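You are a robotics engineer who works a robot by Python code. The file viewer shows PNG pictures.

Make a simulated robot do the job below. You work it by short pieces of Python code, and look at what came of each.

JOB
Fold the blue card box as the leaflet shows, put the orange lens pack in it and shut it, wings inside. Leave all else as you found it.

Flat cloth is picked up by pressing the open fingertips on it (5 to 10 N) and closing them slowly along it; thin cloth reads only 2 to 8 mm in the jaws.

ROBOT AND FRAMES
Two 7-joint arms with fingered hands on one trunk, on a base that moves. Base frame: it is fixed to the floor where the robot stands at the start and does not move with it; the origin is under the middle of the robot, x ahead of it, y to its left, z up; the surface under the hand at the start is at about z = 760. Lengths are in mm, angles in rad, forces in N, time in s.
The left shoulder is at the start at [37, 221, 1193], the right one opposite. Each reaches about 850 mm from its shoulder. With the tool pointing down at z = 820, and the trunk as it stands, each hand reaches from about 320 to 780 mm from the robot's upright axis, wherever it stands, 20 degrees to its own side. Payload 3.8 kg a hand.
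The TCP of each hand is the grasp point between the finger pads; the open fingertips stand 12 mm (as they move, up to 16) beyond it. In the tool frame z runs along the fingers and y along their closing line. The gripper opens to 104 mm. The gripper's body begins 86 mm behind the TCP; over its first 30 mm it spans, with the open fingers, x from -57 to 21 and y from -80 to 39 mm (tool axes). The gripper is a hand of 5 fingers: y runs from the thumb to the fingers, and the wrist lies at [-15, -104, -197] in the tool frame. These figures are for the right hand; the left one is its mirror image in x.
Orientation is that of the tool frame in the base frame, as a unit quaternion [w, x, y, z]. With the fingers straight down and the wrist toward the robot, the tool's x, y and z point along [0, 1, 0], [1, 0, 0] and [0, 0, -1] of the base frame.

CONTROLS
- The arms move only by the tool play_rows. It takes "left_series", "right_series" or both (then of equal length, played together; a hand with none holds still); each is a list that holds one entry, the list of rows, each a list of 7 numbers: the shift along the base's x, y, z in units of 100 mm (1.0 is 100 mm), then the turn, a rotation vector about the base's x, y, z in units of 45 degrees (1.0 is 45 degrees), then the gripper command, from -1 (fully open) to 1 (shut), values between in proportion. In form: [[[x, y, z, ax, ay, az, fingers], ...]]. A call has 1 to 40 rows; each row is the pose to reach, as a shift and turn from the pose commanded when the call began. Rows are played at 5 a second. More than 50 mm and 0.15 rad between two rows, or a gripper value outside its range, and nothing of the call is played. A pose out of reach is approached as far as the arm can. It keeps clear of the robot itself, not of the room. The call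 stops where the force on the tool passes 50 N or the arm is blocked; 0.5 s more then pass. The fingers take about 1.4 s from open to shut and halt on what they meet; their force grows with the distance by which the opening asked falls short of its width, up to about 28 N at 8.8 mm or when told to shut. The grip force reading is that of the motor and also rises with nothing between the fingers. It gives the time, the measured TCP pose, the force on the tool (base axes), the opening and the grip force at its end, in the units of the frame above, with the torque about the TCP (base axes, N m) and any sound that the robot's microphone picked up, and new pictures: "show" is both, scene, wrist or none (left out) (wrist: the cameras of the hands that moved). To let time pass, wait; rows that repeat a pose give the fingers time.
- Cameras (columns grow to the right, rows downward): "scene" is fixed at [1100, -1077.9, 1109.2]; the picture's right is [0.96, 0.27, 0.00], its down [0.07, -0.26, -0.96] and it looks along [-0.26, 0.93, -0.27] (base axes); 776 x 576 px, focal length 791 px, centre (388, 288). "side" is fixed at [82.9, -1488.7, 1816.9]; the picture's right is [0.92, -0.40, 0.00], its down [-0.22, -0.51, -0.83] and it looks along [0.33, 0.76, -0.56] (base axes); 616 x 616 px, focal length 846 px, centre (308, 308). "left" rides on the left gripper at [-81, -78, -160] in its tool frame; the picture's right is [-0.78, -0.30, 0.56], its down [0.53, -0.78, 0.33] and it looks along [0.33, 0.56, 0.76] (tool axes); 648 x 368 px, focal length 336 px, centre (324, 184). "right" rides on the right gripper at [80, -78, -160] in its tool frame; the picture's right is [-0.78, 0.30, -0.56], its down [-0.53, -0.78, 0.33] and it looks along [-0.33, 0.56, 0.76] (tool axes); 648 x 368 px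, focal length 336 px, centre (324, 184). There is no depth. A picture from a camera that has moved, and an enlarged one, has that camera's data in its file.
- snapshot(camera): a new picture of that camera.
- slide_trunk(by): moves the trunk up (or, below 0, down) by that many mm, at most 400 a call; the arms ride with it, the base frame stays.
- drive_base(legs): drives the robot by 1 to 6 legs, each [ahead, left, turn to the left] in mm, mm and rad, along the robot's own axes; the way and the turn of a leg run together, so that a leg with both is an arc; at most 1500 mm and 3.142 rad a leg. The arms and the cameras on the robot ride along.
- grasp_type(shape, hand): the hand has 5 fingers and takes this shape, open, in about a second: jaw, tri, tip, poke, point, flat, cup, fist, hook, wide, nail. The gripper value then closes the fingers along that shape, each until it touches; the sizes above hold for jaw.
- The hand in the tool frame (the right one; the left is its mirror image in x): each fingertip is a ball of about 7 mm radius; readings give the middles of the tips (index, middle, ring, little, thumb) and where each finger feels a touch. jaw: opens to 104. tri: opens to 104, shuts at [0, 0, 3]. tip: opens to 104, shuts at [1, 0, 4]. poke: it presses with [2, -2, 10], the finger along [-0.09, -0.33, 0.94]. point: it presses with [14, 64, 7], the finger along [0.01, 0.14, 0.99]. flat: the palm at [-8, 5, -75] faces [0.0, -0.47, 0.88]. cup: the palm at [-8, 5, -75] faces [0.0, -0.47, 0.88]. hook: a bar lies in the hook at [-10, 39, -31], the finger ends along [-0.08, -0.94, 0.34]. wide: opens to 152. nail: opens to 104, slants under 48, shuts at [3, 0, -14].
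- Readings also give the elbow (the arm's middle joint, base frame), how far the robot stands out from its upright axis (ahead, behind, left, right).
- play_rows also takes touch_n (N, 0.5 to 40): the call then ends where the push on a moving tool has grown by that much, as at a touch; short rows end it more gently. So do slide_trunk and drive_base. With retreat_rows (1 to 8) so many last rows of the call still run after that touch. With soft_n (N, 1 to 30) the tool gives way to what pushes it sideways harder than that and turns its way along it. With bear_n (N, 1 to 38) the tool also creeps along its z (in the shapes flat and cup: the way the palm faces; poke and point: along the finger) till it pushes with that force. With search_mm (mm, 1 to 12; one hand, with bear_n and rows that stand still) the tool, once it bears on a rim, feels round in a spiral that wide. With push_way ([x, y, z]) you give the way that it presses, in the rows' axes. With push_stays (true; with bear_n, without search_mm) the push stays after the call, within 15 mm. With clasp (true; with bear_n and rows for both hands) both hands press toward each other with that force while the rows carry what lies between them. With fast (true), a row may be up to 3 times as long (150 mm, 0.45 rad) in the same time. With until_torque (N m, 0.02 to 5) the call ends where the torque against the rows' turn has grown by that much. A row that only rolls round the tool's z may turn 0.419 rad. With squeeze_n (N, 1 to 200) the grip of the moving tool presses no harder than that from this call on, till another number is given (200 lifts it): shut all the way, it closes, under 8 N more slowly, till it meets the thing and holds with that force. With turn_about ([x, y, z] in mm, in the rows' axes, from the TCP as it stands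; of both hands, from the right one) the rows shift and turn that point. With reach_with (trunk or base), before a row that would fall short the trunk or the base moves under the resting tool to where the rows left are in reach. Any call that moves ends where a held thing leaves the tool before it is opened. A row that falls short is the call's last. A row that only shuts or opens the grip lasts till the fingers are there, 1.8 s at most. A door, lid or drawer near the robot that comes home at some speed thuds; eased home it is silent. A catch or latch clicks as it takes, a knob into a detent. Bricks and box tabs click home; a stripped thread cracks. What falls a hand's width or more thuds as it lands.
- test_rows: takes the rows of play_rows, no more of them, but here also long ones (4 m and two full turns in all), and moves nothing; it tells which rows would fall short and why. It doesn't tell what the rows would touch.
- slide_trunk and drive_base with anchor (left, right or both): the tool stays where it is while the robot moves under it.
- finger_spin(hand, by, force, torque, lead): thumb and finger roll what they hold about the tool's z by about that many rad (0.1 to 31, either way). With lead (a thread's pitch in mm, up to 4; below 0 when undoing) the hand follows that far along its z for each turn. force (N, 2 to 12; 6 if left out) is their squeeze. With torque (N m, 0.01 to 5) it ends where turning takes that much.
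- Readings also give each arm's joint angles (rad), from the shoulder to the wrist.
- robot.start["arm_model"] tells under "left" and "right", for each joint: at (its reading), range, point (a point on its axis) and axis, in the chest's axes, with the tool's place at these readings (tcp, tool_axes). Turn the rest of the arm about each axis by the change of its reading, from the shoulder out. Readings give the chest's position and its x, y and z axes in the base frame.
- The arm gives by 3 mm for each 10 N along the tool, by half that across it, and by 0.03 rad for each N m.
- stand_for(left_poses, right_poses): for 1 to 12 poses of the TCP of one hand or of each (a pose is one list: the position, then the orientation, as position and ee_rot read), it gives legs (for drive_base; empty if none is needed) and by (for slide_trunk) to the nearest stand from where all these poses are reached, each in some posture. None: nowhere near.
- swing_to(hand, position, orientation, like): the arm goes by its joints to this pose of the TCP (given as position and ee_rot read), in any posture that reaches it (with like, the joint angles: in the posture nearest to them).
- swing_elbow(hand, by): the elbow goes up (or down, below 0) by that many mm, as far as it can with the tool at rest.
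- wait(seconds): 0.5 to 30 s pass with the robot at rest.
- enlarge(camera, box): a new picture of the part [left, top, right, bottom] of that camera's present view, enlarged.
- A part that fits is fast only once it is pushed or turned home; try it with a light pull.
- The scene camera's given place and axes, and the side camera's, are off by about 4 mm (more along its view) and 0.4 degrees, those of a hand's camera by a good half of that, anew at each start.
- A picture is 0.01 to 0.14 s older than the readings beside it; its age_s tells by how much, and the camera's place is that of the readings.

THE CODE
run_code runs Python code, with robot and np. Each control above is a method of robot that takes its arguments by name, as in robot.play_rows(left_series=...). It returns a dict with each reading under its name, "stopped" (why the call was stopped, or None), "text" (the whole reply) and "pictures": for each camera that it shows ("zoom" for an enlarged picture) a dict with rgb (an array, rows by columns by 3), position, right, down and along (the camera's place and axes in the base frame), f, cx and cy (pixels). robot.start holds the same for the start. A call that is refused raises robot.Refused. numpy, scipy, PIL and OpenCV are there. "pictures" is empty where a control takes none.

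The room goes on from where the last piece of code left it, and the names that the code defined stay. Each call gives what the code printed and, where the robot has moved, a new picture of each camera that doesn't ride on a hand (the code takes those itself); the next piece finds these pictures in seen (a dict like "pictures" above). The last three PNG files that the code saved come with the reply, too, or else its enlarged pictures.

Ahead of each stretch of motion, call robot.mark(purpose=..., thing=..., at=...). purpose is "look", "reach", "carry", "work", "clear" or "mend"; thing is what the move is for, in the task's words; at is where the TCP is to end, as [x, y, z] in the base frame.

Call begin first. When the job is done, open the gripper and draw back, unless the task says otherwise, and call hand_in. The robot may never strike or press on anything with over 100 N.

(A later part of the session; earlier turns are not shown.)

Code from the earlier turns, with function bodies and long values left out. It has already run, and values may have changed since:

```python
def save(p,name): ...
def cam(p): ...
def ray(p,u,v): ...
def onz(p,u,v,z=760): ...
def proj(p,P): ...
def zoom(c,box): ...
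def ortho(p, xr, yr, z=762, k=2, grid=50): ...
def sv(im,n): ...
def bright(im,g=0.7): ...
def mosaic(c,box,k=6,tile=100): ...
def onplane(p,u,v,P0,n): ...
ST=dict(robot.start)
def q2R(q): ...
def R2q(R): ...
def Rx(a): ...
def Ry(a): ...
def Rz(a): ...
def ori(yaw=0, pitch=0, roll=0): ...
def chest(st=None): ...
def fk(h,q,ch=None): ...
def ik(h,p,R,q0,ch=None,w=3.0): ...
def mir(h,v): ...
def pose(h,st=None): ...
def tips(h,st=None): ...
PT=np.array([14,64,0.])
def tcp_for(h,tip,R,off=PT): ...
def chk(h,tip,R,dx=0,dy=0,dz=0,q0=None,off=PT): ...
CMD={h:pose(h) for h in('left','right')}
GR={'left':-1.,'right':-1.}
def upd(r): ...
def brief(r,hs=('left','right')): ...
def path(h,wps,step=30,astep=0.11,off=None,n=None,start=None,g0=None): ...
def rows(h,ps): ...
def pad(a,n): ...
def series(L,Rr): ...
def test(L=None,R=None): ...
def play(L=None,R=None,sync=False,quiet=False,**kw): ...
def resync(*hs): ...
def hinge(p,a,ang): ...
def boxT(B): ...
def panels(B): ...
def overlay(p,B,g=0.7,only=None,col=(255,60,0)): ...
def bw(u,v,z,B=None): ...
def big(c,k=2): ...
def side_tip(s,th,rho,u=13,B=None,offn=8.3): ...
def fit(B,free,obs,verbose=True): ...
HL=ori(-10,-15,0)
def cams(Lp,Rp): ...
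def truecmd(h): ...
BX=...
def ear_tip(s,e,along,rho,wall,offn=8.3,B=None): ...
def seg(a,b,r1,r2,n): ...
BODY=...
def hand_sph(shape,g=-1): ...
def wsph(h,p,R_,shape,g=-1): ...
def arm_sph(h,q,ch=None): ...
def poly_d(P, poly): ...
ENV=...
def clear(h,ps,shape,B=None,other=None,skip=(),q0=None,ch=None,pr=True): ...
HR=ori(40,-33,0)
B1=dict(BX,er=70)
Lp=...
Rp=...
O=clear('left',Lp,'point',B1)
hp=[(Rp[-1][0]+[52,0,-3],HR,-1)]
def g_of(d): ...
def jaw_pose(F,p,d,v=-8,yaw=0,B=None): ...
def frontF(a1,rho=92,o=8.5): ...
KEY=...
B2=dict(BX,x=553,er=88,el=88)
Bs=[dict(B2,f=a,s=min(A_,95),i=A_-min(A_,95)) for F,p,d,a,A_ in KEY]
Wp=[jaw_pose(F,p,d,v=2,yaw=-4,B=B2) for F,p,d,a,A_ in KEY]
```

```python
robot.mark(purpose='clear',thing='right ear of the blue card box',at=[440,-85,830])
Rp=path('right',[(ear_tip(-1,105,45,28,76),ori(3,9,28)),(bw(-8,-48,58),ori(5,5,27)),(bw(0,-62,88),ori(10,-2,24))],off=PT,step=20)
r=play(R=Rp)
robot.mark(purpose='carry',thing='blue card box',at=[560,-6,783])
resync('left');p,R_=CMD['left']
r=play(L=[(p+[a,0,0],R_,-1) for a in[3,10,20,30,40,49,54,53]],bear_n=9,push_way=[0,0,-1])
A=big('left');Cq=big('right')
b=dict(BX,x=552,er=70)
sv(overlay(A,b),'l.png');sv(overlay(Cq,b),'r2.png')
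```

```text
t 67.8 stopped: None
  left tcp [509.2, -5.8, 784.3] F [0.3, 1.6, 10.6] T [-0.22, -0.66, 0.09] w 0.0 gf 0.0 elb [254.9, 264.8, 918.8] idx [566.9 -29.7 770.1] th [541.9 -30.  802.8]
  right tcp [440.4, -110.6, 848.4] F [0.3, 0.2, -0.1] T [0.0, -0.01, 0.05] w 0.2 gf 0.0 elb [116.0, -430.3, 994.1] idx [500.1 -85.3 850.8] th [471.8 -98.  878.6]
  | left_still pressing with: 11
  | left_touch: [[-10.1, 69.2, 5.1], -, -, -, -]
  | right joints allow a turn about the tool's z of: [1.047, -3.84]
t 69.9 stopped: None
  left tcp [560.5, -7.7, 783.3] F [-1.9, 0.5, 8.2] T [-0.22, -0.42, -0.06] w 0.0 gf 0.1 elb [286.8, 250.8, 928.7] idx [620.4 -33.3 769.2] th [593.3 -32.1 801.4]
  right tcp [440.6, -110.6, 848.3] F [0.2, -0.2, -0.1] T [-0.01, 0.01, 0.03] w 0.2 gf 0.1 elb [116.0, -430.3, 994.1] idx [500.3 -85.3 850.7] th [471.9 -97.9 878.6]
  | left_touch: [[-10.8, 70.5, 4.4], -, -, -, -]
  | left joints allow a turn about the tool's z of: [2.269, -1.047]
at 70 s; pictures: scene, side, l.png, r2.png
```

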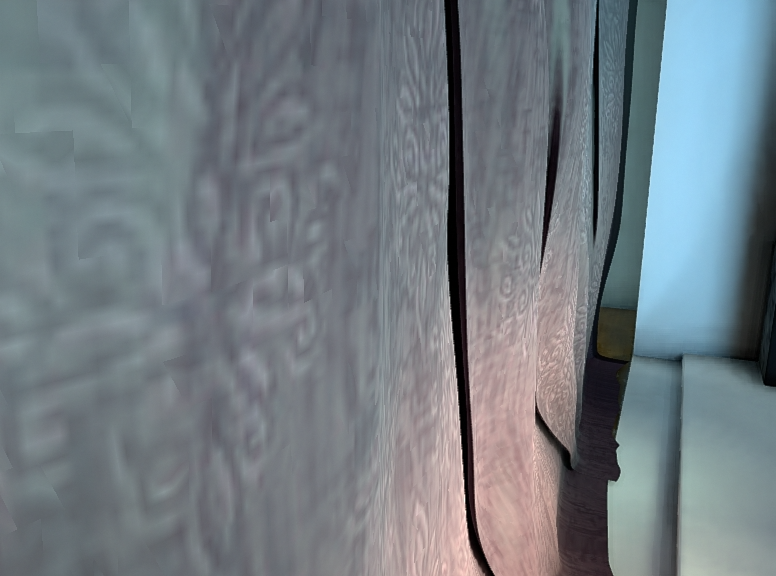

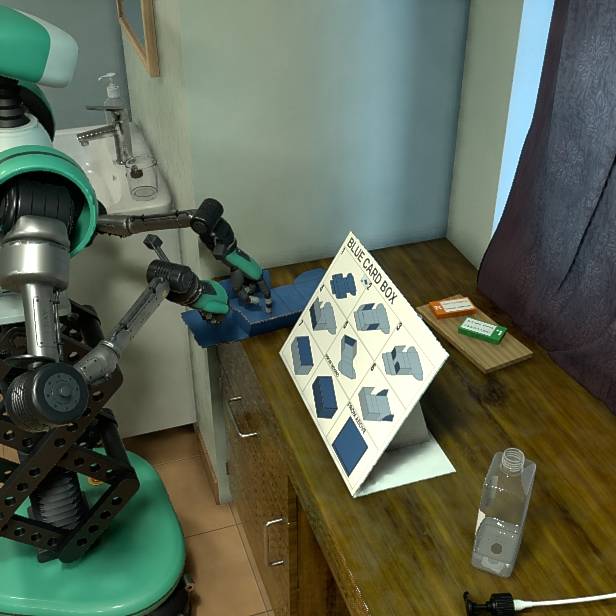

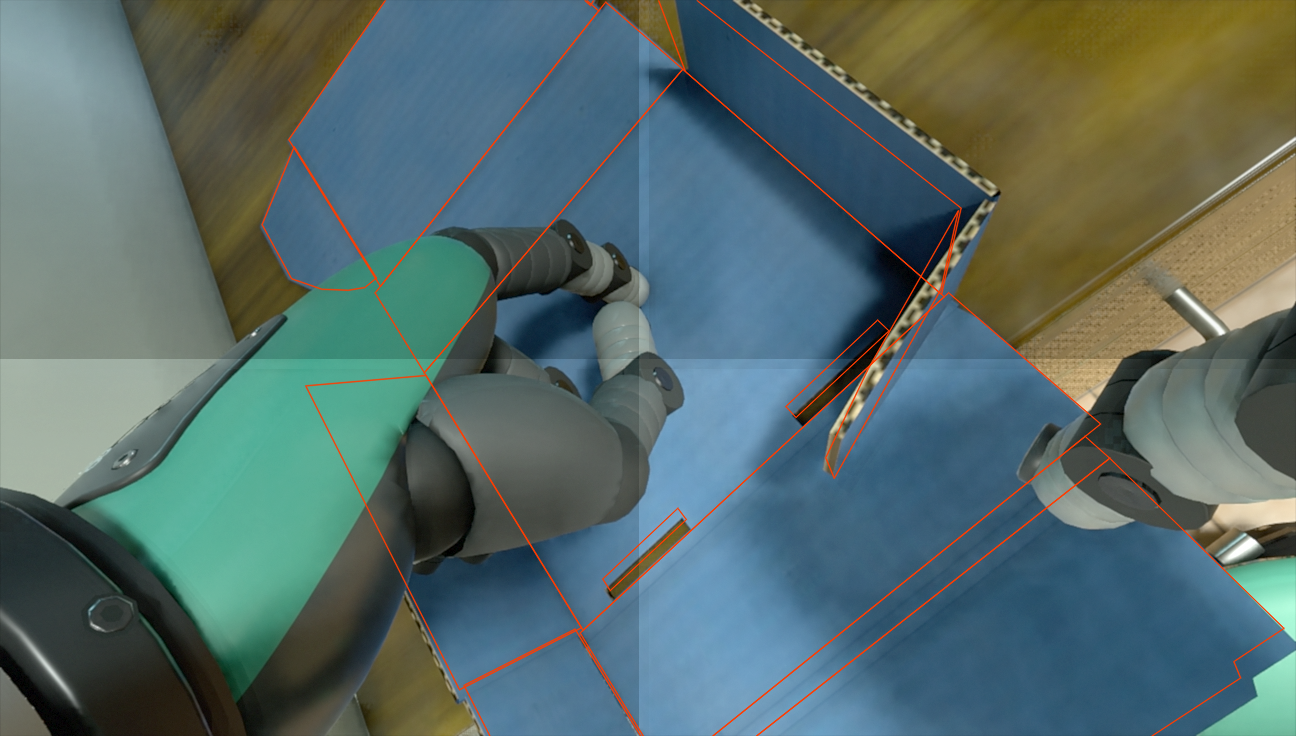

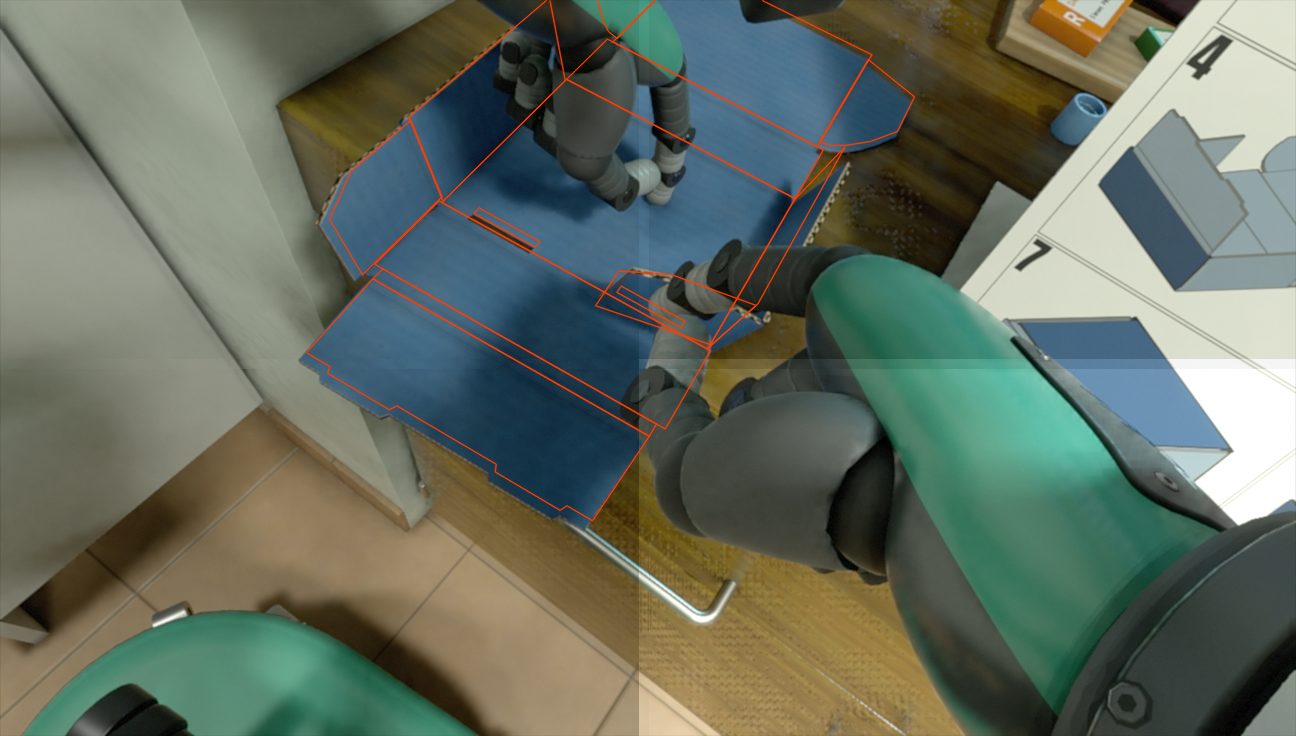

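```python
BX=fit(dict(BX,x=548,er=70,sr=68),['x','y','yaw','sr','er','sl'],[(A,'sr',3,997,193),(A,'er',3,832,435),(A,'er',4,829,470),(A,'slotl',1,684,518),(A,'slotl',2,607,592),(A,'slotr',1,794,416),(Cq,'sr',2,848,164),(Cq,'wr',5,913,98),(Cq,'i',1,300,360),(Cq,'el',3,319,223),(Cq,'el',4,355,279),(Cq,'sl',3,402,121)])
print(truecmd('left')); CMD['left']=(CMD['left'][0],HL)
HR=ori(67,-24,0)
wl=69
robot.mark(purpose='reach',thing='left ear of the blue card box',at=[440,110,785])
Lp=path('left',[(bw(69,-7,25),HL),(bw(50,20,75),ori(-9,-10,-5)),(bw(-5,80,85),ori(-6,-3,-22)),(bw(-38,112,58),ori(-3,0,-34)),(ear_tip(1,0,45,22,wl,14),ori(-2,0,-36))],off=PT,n=20)
Rp=path('right',[(bw(-20,-62,95),ori(20,-6,20)),(bw(30,-50,95),ori(38,-14,10)),(bw(80,-12,62),ori(60,-22,2)),(bw(92,0,30),HR),(bw(92,0,11),HR)],off=PT,n=20)
O=clear('left',Lp,'point',BX); O2=clear('right',Rp,'point',BX,O)
test(Lp,Rp)
```

```text
{'x': 548.1, 'y': -23.3, 'yaw': 1.8, 'sr': 68.6, 'er': 75.1, 'sl': 72.1} res [0.7, 1.1, 0.5, -0.3, -0.7, 0.5, 0.0, 0.2, 0.4, -0.9, -0.2, 0.1, 1.9, -2.1, -0.8, 0.7, -0.6, -0.5, 0.7, 0.5, 0.2, 0.4, -0.7, -0.0]
[-0.1  2.1 -3.4]
left {'wallside': (12, 12), 'wallfront': (12, 12), 'desk': (10, 0), 'b_base': (7, 0), 'b_sl': (29, 0), 'b_el': (7, 19), 'b_er': (33, 0), 'b_f': (16, 19), 'b_s': (20, 19), 'b_i': (22, 19)} q [-0.5, 0.53, -0.23, 2.24, 0.54, -0.68, 0.53] elb [ 45.7 361.7 966. ]
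right {'desk': (6, 19), 'b_base': (3, 19), 'b_sr': (33, 19), 'b_er': (31, 4), 'b_b': (22, 19)} q [0.86, 0.35, -0.89, 1.38, 0.88, -1.48, -0.45] elb [ 376.1 -298.8 1005.7]
every row is in reach
left fingertips at the last pose, as now bent (base frame): [[502.0, 73.0, 779.0], [432.0, 129.0, 811.0], [429.0, 144.0, 806.0], [430.0, 156.0, 802.0], [468.0, 86.0, 802.0]]
right fingertips at the last pose, as now bent (base frame): [[639.0, -22.0, 773.0], [645.0, -67.0, 854.0], [659.0, -73.0, 860.0], [671.0, -76.0, 864.0], [628.0, -36.0, 811.0]]
at 70 s; pictures: scene, side
```

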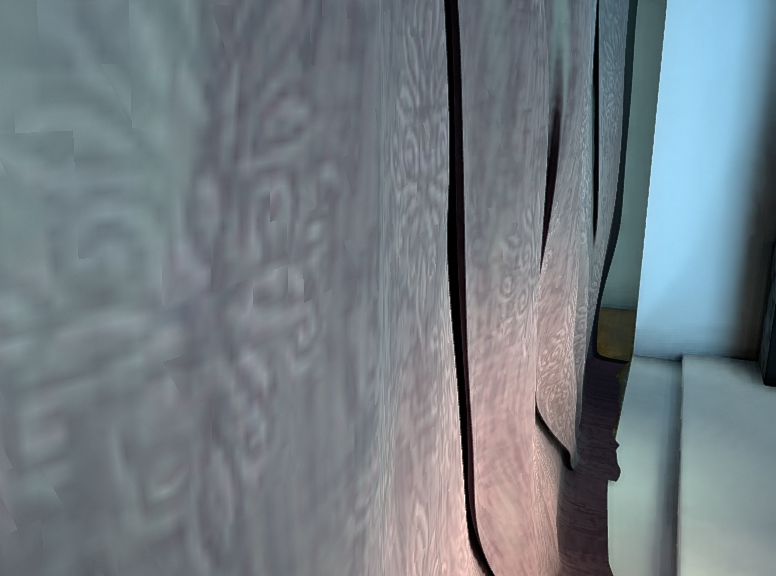

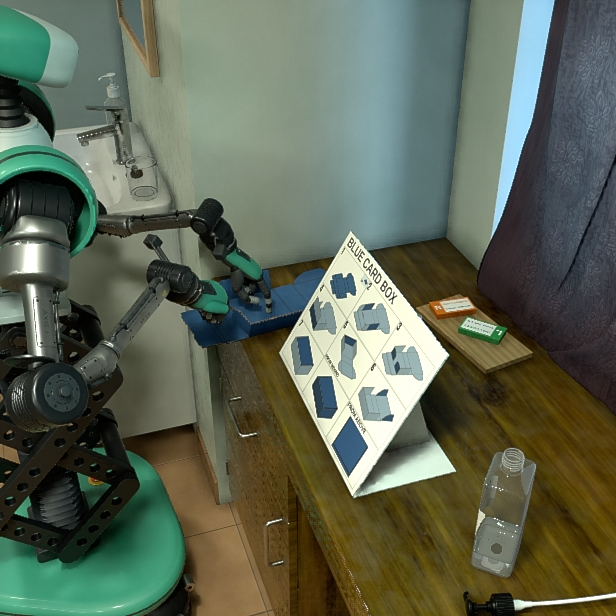

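```python
Lp=path('left',[(bw(69,-7,25),HL),(bw(40,10,78),ori(-8,-10,-4)),(bw(-25,62,85),ori(-4,-3,-18)),(bw(-48,106,56),ori(-2,0,-32)),(ear_tip(1,0,45,22,71,14),ori(-2,0,-36))],off=PT,n=20)
O=clear('left',Lp,'point',BX); O2=clear('right',Rp,'point',BX,O)
r=play(Lp,Rp)
p,R_=CMD['right']
robot.mark(purpose='work',thing='base of the blue card box (hold it down)',at=list(map(float,p+[0,0,-4])))
r=play(R=[(p+[0,0,-3],R_,-1)]+[(p+[0,0,-5],R_,-1)]*3,bear_n=14,push_way=[0,0,-1],push_stays=True)
A=big('left');Cq=big('right')
sv(overlay(A,BX),'l.png');sv(overlay(Cq,BX),'r2.png')
```

```text
left {'desk': (10, 0), 'b_base': (7, 0), 'b_sl': (28, 0), 'b_el': (6, 19), 'b_er': (33, 0), 'b_f': (16, 19), 'b_s': (20, 19), 'b_i': (22, 19)} q [-0.45, 0.67, -0.31, 2.24, 0.47, -0.61, 0.73] elb [ 66.8 394.2 978.6]
right {'desk': (6, 19), 'b_base': (3, 19), 'b_sr': (33, 19), 'b_er': (31, 4), 'b_b': (22, 19), 'other': (20, 5)} q [0.86, 0.35, -0.89, 1.38, 0.88, -1.48, -0.45] elb [ 376.1 -298.8 1005.7]
t 74.5 stopped: None
  left tcp [436.9, 84.1, 771.6] F [1.0, 0.0, 1.0] T [-0.01, 0.0, 0.0] w 96.0 gf 0.0 elb [88.0, 422.5, 990.6] idx [499.3  71.  779.9] th [468.2  83.5 803.5]
  right tcp [629.9, -80.4, 798.4] F [-0.1, 0.2, 0.7] T [-0.02, 0.01, 0.03] w 0.2 gf 0.0 elb [377.9, -298.5, 1008.3] idx [639.1 -22.1 771.6] th [628.3 -36.4 809.3]
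  | left joints allow a turn about the tool's z of: [0.524, -1.571]
  | right joints allow a turn about the tool's z of: [2.269, -0.873]
t 75.8 stopped: None
  left tcp [435.2, 84.7, 771.1] F [0.2, 0.5, 0.5] T [-0.02, 0.02, 0.02] w 96.0 gf 0.0 elb [91.0, 421.9, 991.6] idx [497.6  71.7 779.6] th [466.5  84.1 803.1]
  right tcp [629.5, -77.4, 795.7] F [-0.5, -3.1, 16.4] T [0.86, -0.21, 0.02] w 96.1 gf 0.1 elb [377.1, -298.3, 1005.5] idx [638.6 -21.7 771.5] th [627.8 -33.7 807.7]
  | left_mean force: [-0.08, -0.24, 0.12]
  | right_mean force: [-0.52, -1.59, 16.61]
  | right_still pressing with: 14
  | right_touch: [[9.3, 67.3, 6.4], -, -, -, -]
  | right joints allow a turn about the tool's z of: [2.443, -0.873]
at 76 s; pictures: scene, side, l.png, r2.png
```

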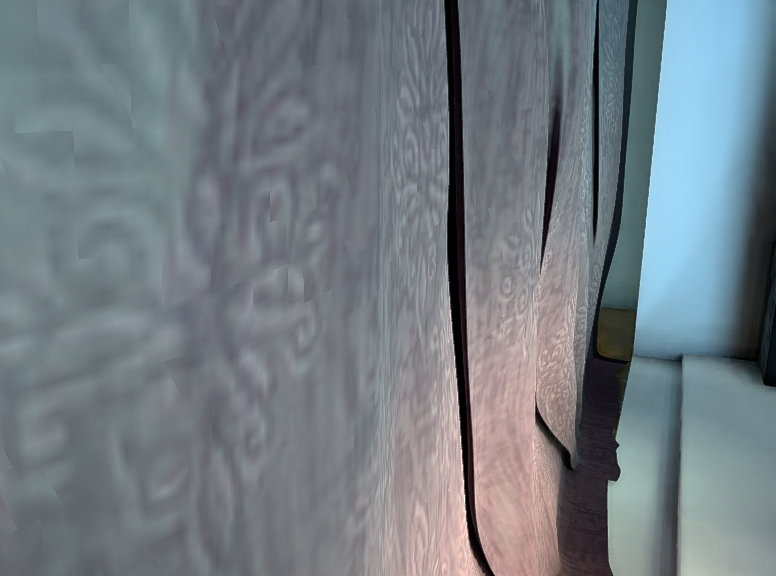

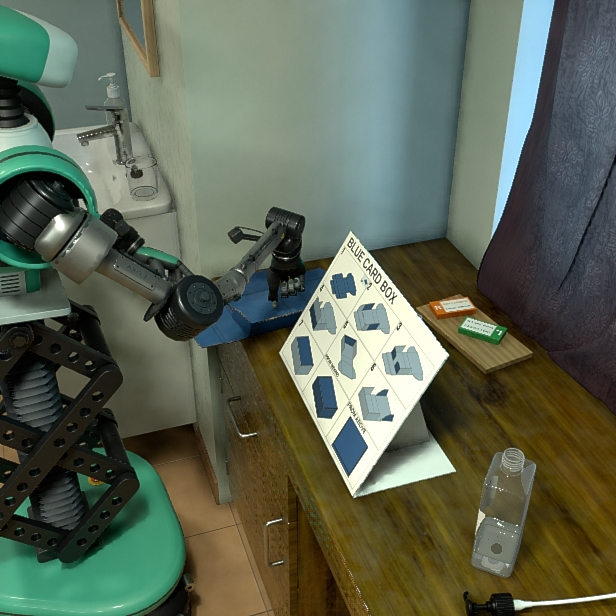

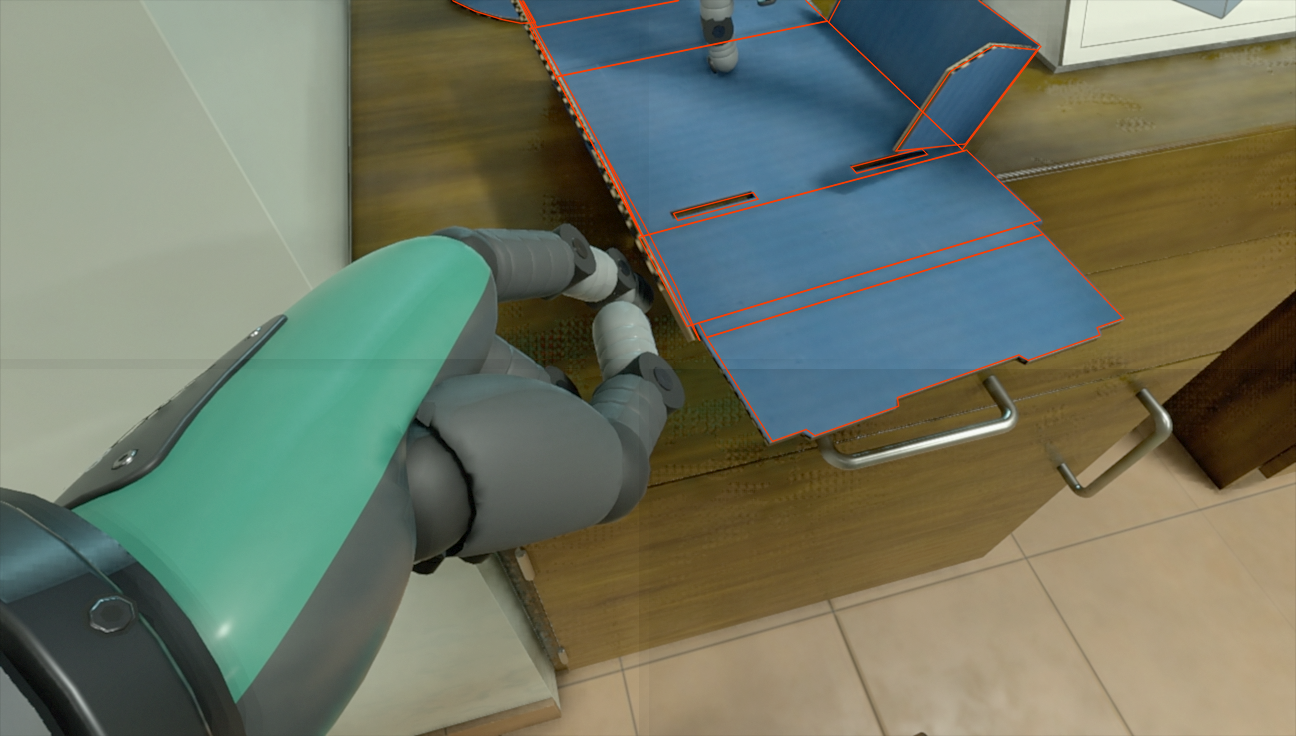

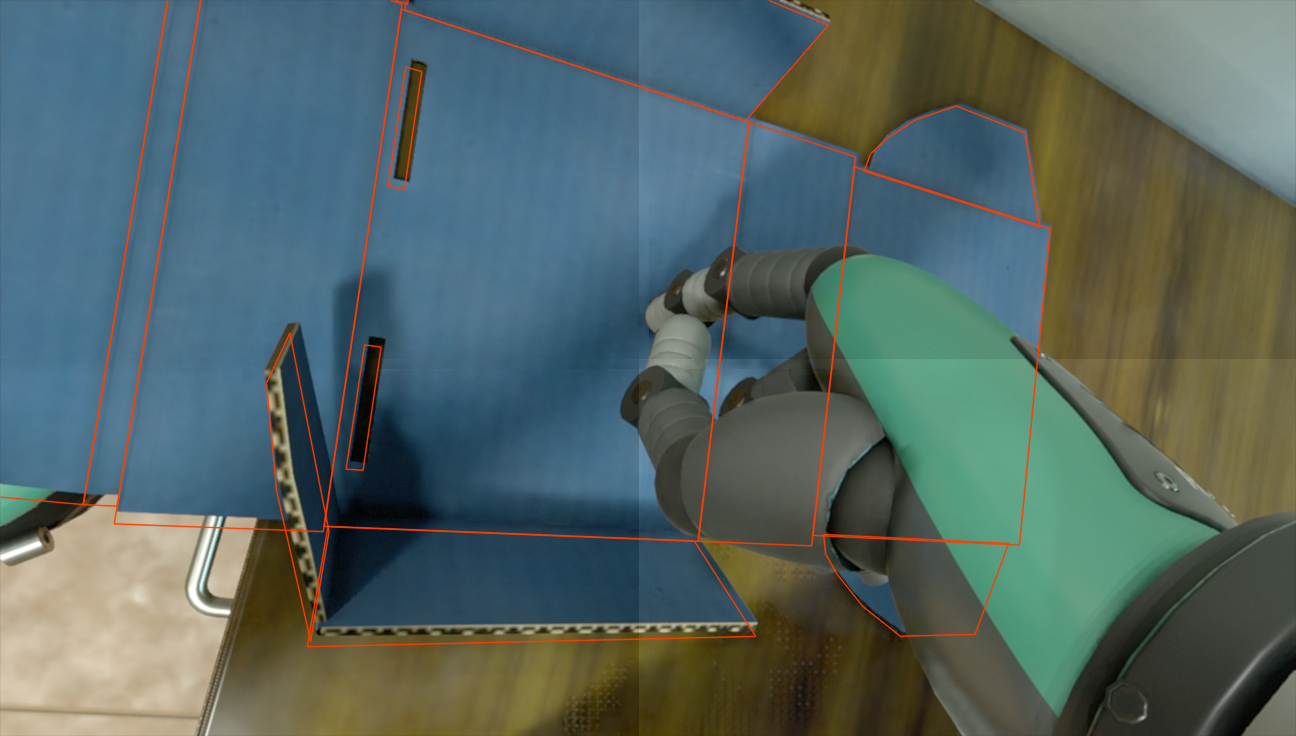

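```python
robot.mark(purpose='work',thing='left ear of the blue card box',at=[510,30,785])
w0=71
wps=[]
for e,pi,ro in[(0,0,36),(15,0,35),(35,2,34),(55,4,33),(75,6,32),(95,8,30),(115,10,28),(133,12,27)]:
    wps.append((ear_tip(1,e,45,23,w0+9*np.cos(np.radians(e))),ori(-1,pi,-ro)))
Lp=path('left',wps,off=PT,step=10)
OH=np.r_[wsph('right',*pose('right'),'point'),arm_sph('right',np.array(ST['right_joint angles']))]
o=clear('left',Lp,'point',BX,OH,skip=('el',))
r=play(L=Lp+[Lp[-1]]*3)
Cq=big('right');sv(overlay(Cq,dict(BX,el=133,sl=65)),'r.png')
robot.mark(purpose='reach',thing='front wall of the blue card box',at=[400,-20,790])
RF=ori(BX['yaw']-4,60,0)
Lp=path('left',[(ear_tip(1,105,45,26,70),ori(-1,9,-28)),(bw(-30,42,50),ori(-1,12,-24)),(bw(-80,30,70),ori(-2,30,-12)),(bw(-135,5,72),RF)],off=PT,step=25)
o=clear('left',Lp,'point',dict(BX,el=75),OH); test(L=Lp)
```

```text
left {'desk': (30, 6), 'b_base': (28, 8), 'b_sl': (11, 11), 'b_f': (14, 1), 'b_s': (15, 1), 'b_i': (17, 1)} q [-0.23, 0.39, -0.51, 2.14, -0.12, -0.75, 0.93] elb [ 98.7 318.1 924.2]
t 80.0 stopped: None
  left tcp [509.9, 35.8, 780.8] F [0.1, -0.4, 0.3] T [0.0, -0.02, -0.05] w 0.0 gf 0.2 elb [98.1, 318.7, 926.0] idx [571.1  28.7 799.1] th [535.   33.6 817.8]
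  right tcp [630.2, -79.2, 794.0] F [-0.3, -2.5, 13.0] T [0.75, -0.2, 0.01] w 0.0 gf 0.1 elb [377.1, -298.3, 1005.5] idx [640.5 -18.8 768.6] th [628.6 -35.4 805.8]
  | left_mean force: [-0.39, -0.14, 0.31]
  | left_touch: [[-11.4, 70.2, 4.8], -, -, -, -]
  | right_mean force: [-1.76, -4.68, 14.27]
  | right_still pressing with: 14
  | right_touch: [[11.3, 70.4, 3.9], -, -, -, -]
  | left joints allow a turn about the tool's z of: [5.76, -0.524]
left {'b_base': (31, 0), 'b_sl': (29, 0), 'b_el': (-6, 0), 'b_f': (30, 0), 'b_s': (32, 0), 'b_i': (34, 0)} q [-0.44, 0.29, -0.97, 1.69, -2.21, -1.15, 2.07] elb [ 32.1 279.4 939. ]
left hand would fall short: row 8, 9, 10, 11 (row 8: the arm would meet the robot's body; short by 9.0 mm and 0.105 rad; no clear posture reaches the last pose from here; it does with the base -100.0 mm ahead and 0.0 to the left and the trunk moved by -150.0; it does with the tool turned by [0.017, 0.524, 0.0] rad about the base axes; with reach_with the robot looks for a place from which the rows are in reach)
left fingertips at the last pose, as now bent (base frame): [[412.0, -22.0, 834.0], [328.0, 5.0, 802.0], [322.0, 20.0, 802.0], [319.0, 32.0, 804.0], [372.0, -25.0, 819.0]]
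at 80 s; pictures: scene, side, r.png
```

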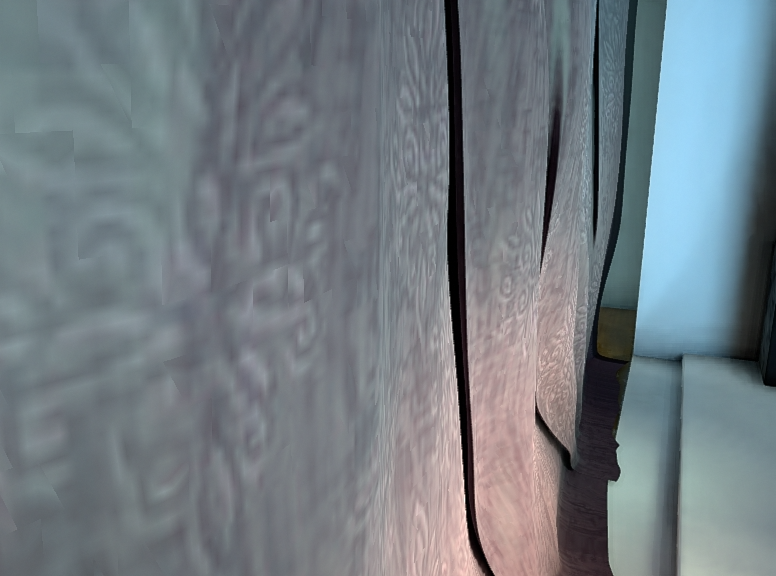

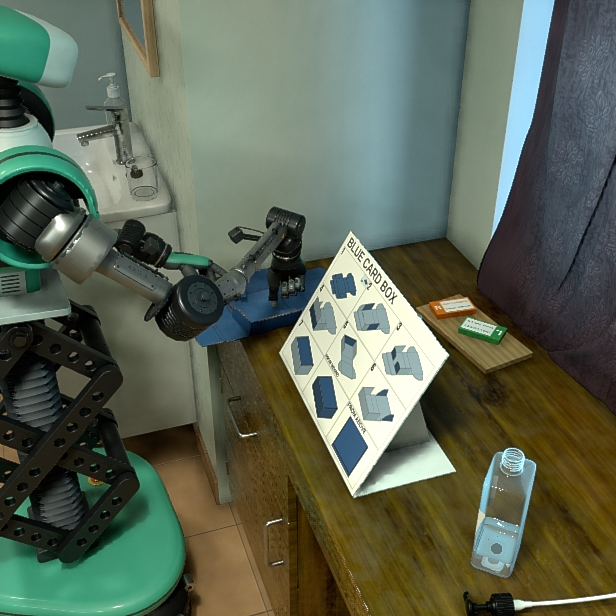

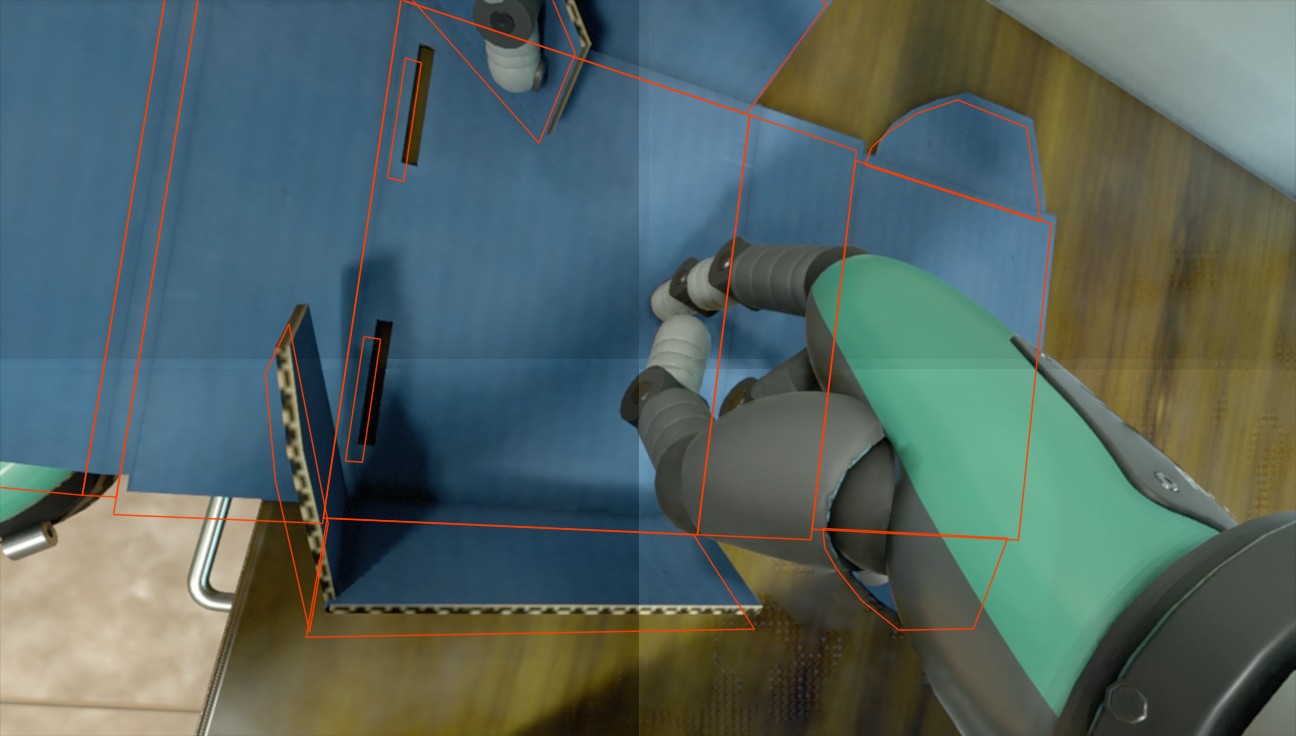

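```python
BX=fit(BX,['x','y','yaw','sr','er'],[(Cq,'sr',3,330,608),(Cq,'sr',2,760,610),(Cq,'er',4,304,305),(Cq,'slotl',2,434,48),(Cq,'slotl',1,417,165),(Cq,'slotr',1,391,322),(Cq,'slotr',2,375,445),(Cq,'l',1,1056,217),(Cq,'wl',5,1032,120),(Cq,'f',2,128,490)])
def short(t): return ' / '.join(l[:200] for l in t.split('\n') if 'fingertips' not in l)
def t2(L=None,R=None): print(short(robot.test_rows(**series(L,R))['text']))
pre=path('left',[(ear_tip(1,105,45,26,70),ori(-1,9,-28)),(bw(-30,48,55),ori(-8,12,-24))],off=PT,step=25)
for yaws,v0 in[((-60,-60,-55,-45,-35,-22,-12,-6),35),((-50,-50,-45,-38,-28,-18,-10,-5),35),((-70,-70,-62,-50,-38,-24,-12,-6),35)]:
  for p0 in(75,60):
    Fs=[(-115,50),(-112,-14),frontF(5,95),frontF(25,93),frontF(45),frontF(65),frontF(80),frontF(90,91)]
    ps=[p0-25,p0,p0,p0,p0,68,70,70]
    W=[jaw_pose(F,p,58,v=v,yaw=ya) for F,p,ya,v in zip(Fs,ps,yaws,np.linspace(v0,5,8))]
    print(yaws,p0,end=' '); t2(L=pre+W)
```

```text
{'x': 550.8, 'y': -17.8, 'yaw': 1.5, 'sr': 69.4, 'er': 74.8} res [-1.8, 0.4, 1.1, 0.0, -0.0, -0.6, 0.3, 0.0, -0.0, 0.2, 0.6, -0.0, -0.2, -0.3, 0.2, -0.3, 0.3, 0.0, 0.2, 0.6]
(-60, -60, -55, -45, -35, -22, -12, -6) 75 left hand would fall short: row 7, 8, 9, 10, 11 (row 7: the arm would meet the robot's body; short by 17.0 mm and 0.087 rad; the last pose is in reach with the trunk moved by -50.0 mm; with reach_with
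(-60, -60, -55, -45, -35, -22, -12, -6) 60 left hand would fall short: row 7, 8, 9, 10, 11 (row 7: the arm would meet the robot's body; short by 15.0 mm and 0.07 rad; the last pose is in reach with the trunk moved by -50.0 mm; with reach_with 
(-50, -50, -45, -38, -28, -18, -10, -5) 75 left hand would fall short: row 5, 6, 7, 8, 9, 10, 11 (row 5: the arm would meet the robot's body; short by 47.0 mm and 0.297 rad; the last pose is in reach with the trunk moved by -50.0 mm; with reac
(-50, -50, -45, -38, -28, -18, -10, -5) 60 left hand would fall short: row 5, 6, 7, 8, 9, 10, 11 (row 5: the arm would meet the robot's body; short by 23.0 mm and 0.122 rad; the last pose is in reach with the trunk moved by -50.0 mm; with reac
(-70, -70, -62, -50, -38, -24, -12, -6) 75 left hand would fall short: row 8, 9, 10, 11 (row 8: the arm would meet the robot's body; short by 31.0 mm and 0.192 rad; the last pose is in reach with the trunk moved by -50.0 mm; with reach_with th
(-70, -70, -62, -50, -38, -24, -12, -6) 60 left hand would fall short: row 9, 10, 11 (row 9: the arm would meet the robot's body; short by 20.0 mm and 0.175 rad; the last pose is in reach with the trunk moved by -50.0 mm; with reach_with the r
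at 80 s; pictures: scene, side
```

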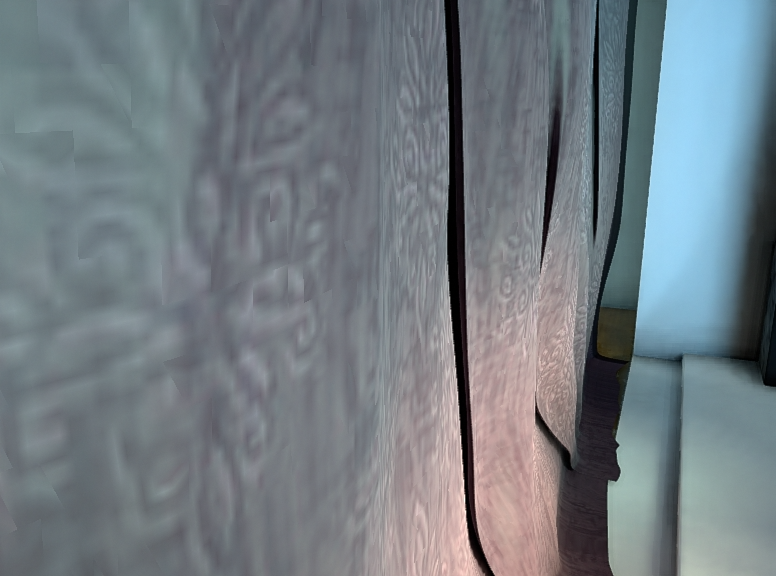

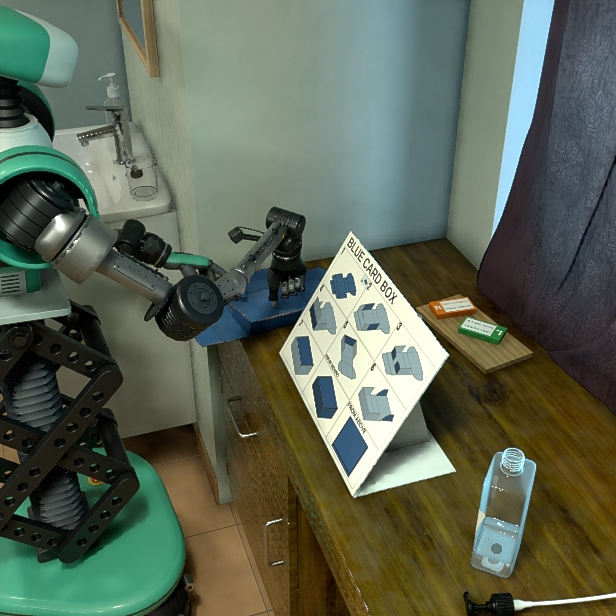

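```python
IDX=np.array([6,0,4.])
def idx_pose(P,R_,d,h='left'): return (np.array(P)-R_@mir(h,[6,d/2,4.]),R_,g_of(d))
def flap_key(a1,A_,rho,v,R_,d,s_share=0.6):
    B=dict(BX,f=a1,s=A_*s_share,i=A_*(1-s_share)); P=panels(B)['i']
    e=(P[1]+P[10])/2-(P[0]+P[11])/2; e/=np.linalg.norm(e); vv=boxT(B)[:3,1]; n=np.cross(e,vv); # outer normal
    t=np.radians(a1+A_); 
    if n@(boxT(B)[:3,:3]@[-np.sin(t),0,-np.cos(t)])<0: n=-n
    c=(P[0]+P[11])/2+e*rho+vv*v
    for o in np.arange(8,40,0.5):
        ps=idx_pose(c+n*o,R_,d); H=wsph('left',ps[0],ps[1],'jaw',ps[2])
        dd=poly_d(H[:,:3],P[[0,1,10,11]])-H[:,3]-1.3
        if dd.min()>-0.6: break
    return ps,B,o,int(dd.argmin())
yb=BX['yaw']
K1=[(0,0,33,64,ori(yb,0,-58),58),(15,0,34,63,ori(yb,2,-57),58),(30,0,35,62,ori(yb,6,-55),58),(45,0,36,60,ori(yb,11,-52),58),(60,0,36,56,ori(yb,17,-48),58),(75,0,36,50,ori(yb-1,22,-42),58),(88,0,36,42,ori(yb-2,26,-35),58),
    (90,30,36,26,ori(yb-3,28,-22),58),(90,60,35,10,ori(yb-4,27,-10),60),(90,90,33,0,ori(yb-4,22,-2),58),(90,120,29,-4,ori(yb-4,14,0),49),(90,150,25,-4,ori(yb-4,9,0),37),(90,178,25,-4,ori(yb-4,6,0),26)]
W=[];Bs=[]
for k in K1:
    ps,B,o,j=flap_key(*k); W.append(ps);Bs.append(dict(B,el=max(75,min(90,k[0])),er=max(75,min(90,k[0]))))
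    Ti=np.linalg.inv(boxT(BX)); I=Ti@np.r_[ps[0]+ps[1]@mir('left',[6,k[5]/2,4]),1]; Th=Ti@np.r_[ps[0]+ps[1]@[0,-k[5]/2,2],1]
    print(k[:2],o,j,'idx',I[:3],'thumb',Th[:3])
RE=ori(yb,0,-58)
pre=path('left',[(ear_tip(1,105,45,26,70),ori(-1,9,-28)),(bw(-28,46,48),ori(-1,7,-33)),(bw(-75,85,48),ori(0,3,-48)),(bw(-88,112,22),RE)],off=PT,step=25)
o=clear('left',pre,'point',dict(BX,el=75),OH,skip=('el',))
ent=[idx_pose(bw(-88,95,-17),RE,58),idx_pose(bw(-88,66,-17),RE,58)]
o=clear('left',ent+W,'jaw',[Bs[0]]*2+Bs,OH,skip=('i',))
t2(L=pre+ent+W)
```

```text
(0, 0) 15.0 25 idx [-88.5  64.  -15. ] thumb [-146.5   68.9  -19. ]
(15, 0) 16.0 25 idx [-90.6  63.    7.7] thumb [-148.6   66.2    2.7]
(30, 0) 16.0 25 idx [-86.4  62.   31.4] thumb [-144.3   62.1   24.1]
(45, 0) 15.5 24 idx [-75.7  60.   53.7] thumb [-133.    56.5   43.4]
(60, 0) 13.0 24 idx [-57.   56.   72.7] thumb [-113.1   48.8   58.2]
(75, 0) 9.5 25 idx [-32.9  50.   85.9] thumb [-87.5  42.1  67.1]
(88, 0) 8.5 33 idx [-11.7  42.   91.1] thumb [-65.   35.2  68.4]
(90, 30) 13.0 40 idx [ 8.9 26.  92.8] thumb [-43.4  24.8  67. ]
(90, 60) 11.5 33 idx [28.7 10.  81.6] thumb [-25.5  15.3  55.5]
(90, 90) 9.0 33 idx [38.7 -0.  61.6] thumb [-15.4   9.1  41.5]
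(90, 120) 8.5 26 idx [36.  -4.  43.5] thumb [-11.5   5.3  33.6]
(90, 150) 8.5 26 idx [26.9 -4.  31.1] thumb [-9.5  4.6 27.3]
(90, 178) 8.5 26 idx [16.1 -4.  21.8] thumb [-9.5  3.8 21.1]
left {'b_base': (32, 0), 'b_sl': (30, 0), 'b_f': (31, 0), 'b_s': (32, 0), 'b_i': (33, 0)} q [-0.51, 1.02, -0.47, 2.12, 0.45, 0.07, 1.2] elb [  90.4  462.1 1045.5]
left {'desk': (15, 14), 'b_base': (13, 14), 'b_sl': (29, 8), 'b_el': (7, 14), 'b_er': (14, 14), 'b_f': (0, 14), 'b_s': (3, 14), 'other': (27, 12)} q [0.0, -0.07, -0.61, 1.9, -0.49, -1.21, 0.54] elb [161.1 182.9 903.8]
every row is in reach
at 80 s; pictures: scene, side
```

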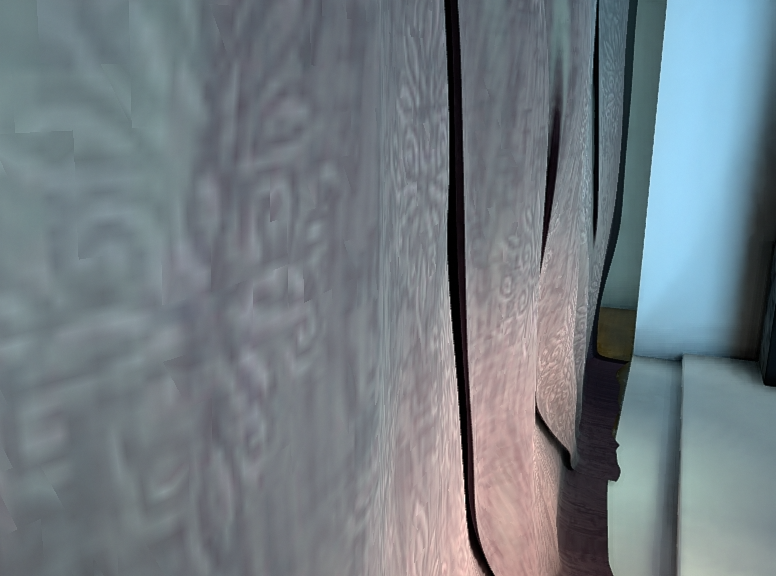

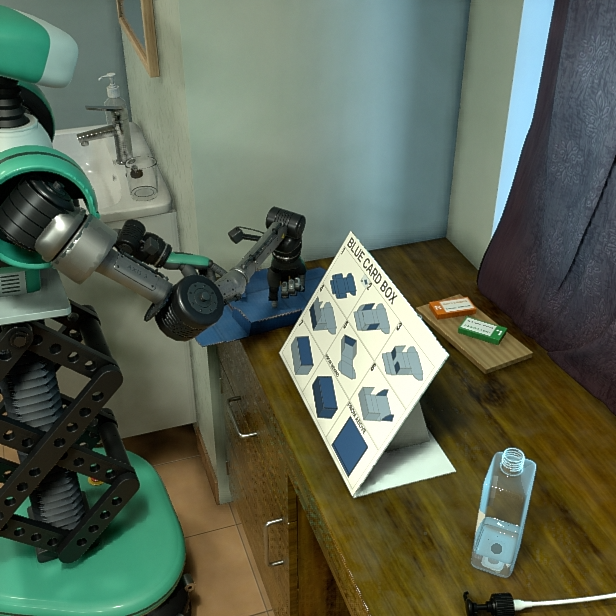

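```python
robot.mark(purpose='reach',thing='front wall of the blue card box',at=list(map(float,ent[1][0])))
pre=path('left',[(ear_tip(1,105,45,26,70),ori(-1,9,-28)),(bw(-28,46,48),ori(-1,7,-33)),(bw(-56,85,45),ori(0,3,-48)),(bw(-56,110,15),RE)],off=PT,step=25)
o=clear('left',pre,'point',dict(BX,el=75),OH,skip=('el',))
r=play(L=pre)
r=upd(robot.grasp_type(shape='jaw',hand='left')); GR['left']=-1
Lp=path('left',ent,step=14)
r=play(L=Lp); print(r['left_fingertips'])
A=big('left');Cq=big('right')
BX['el']=72
sv(overlay(A,BX),'l.png');sv(overlay(Cq,BX),'r2.png')
```

```text
left {'b_base': (32, 0), 'b_sl': (30, 0), 'b_f': (28, 6), 'b_s': (31, 6), 'b_i': (31, 6)} q [-0.32, 1.03, -0.6, 2.04, 0.53, 0.05, 1.19] elb [ 119.1  461.7 1034.1]
  ! left off by [-1.3  2.8  0.7]
t 82.1 stopped: None
  left tcp [426.6, 99.3, 765.8] F [0.4, -0.3, 0.3] T [0.06, 0.0, 0.0] w 96.3 gf 0.0 elb [120.1, 463.7, 1034.1] idx [488.8  94.3 777.7] th [457.5 112.8 795.2]
  right tcp [629.8, -78.0, 796.3] F [-0.8, -1.8, 14.9] T [0.89, -0.24, -0.01] w 0.0 gf 0.0 elb [376.1, -298.9, 1004.1] idx [639.5 -18.6 771.7] th [628.1 -34.3 808.4]
  | right_still pressing with: 14
  | right_touch: [[11.9, 70.0, 4.9], -, -, -, -]
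  | left joints allow a turn about the tool's z of: [5.411, -2.793]
t 84.8 stopped: None
  left tcp [431.7, 52.7, 743.8] F [0.2, -0.4, 0.5] T [-0.02, 0.03, 0.01] w 39.5 gf 0.1 elb [116.5, 426.7, 986.4] idx [456.6  47.  747.1] th [406.9  50.5 743.2]
  right tcp [629.4, -76.3, 795.4] F [-0.7, -0.7, 13.7] T [0.85, -0.21, -0.02] w 0.0 gf 0.0 elb [376.7, -299.8, 1004.6] idx [639.1 -16.9 770.8] th [627.7 -32.6 807.5]
  | right_still pressing with: 14
  | right_touch: [[10.2, 68.9, 5.1], -, -, -, -]
  | left joints allow a turn about the tool's z of: [5.236, -2.793]
[[-6.2, 24.7, 3.7], [10.9, 26.9, 3.7], [27.5, 28.8, 0.2], [43.1, 31.5, -11.4], [-0.3, -24.9, 1.6]]
at 85 s; pictures: scene, side, l.png, r2.png
```

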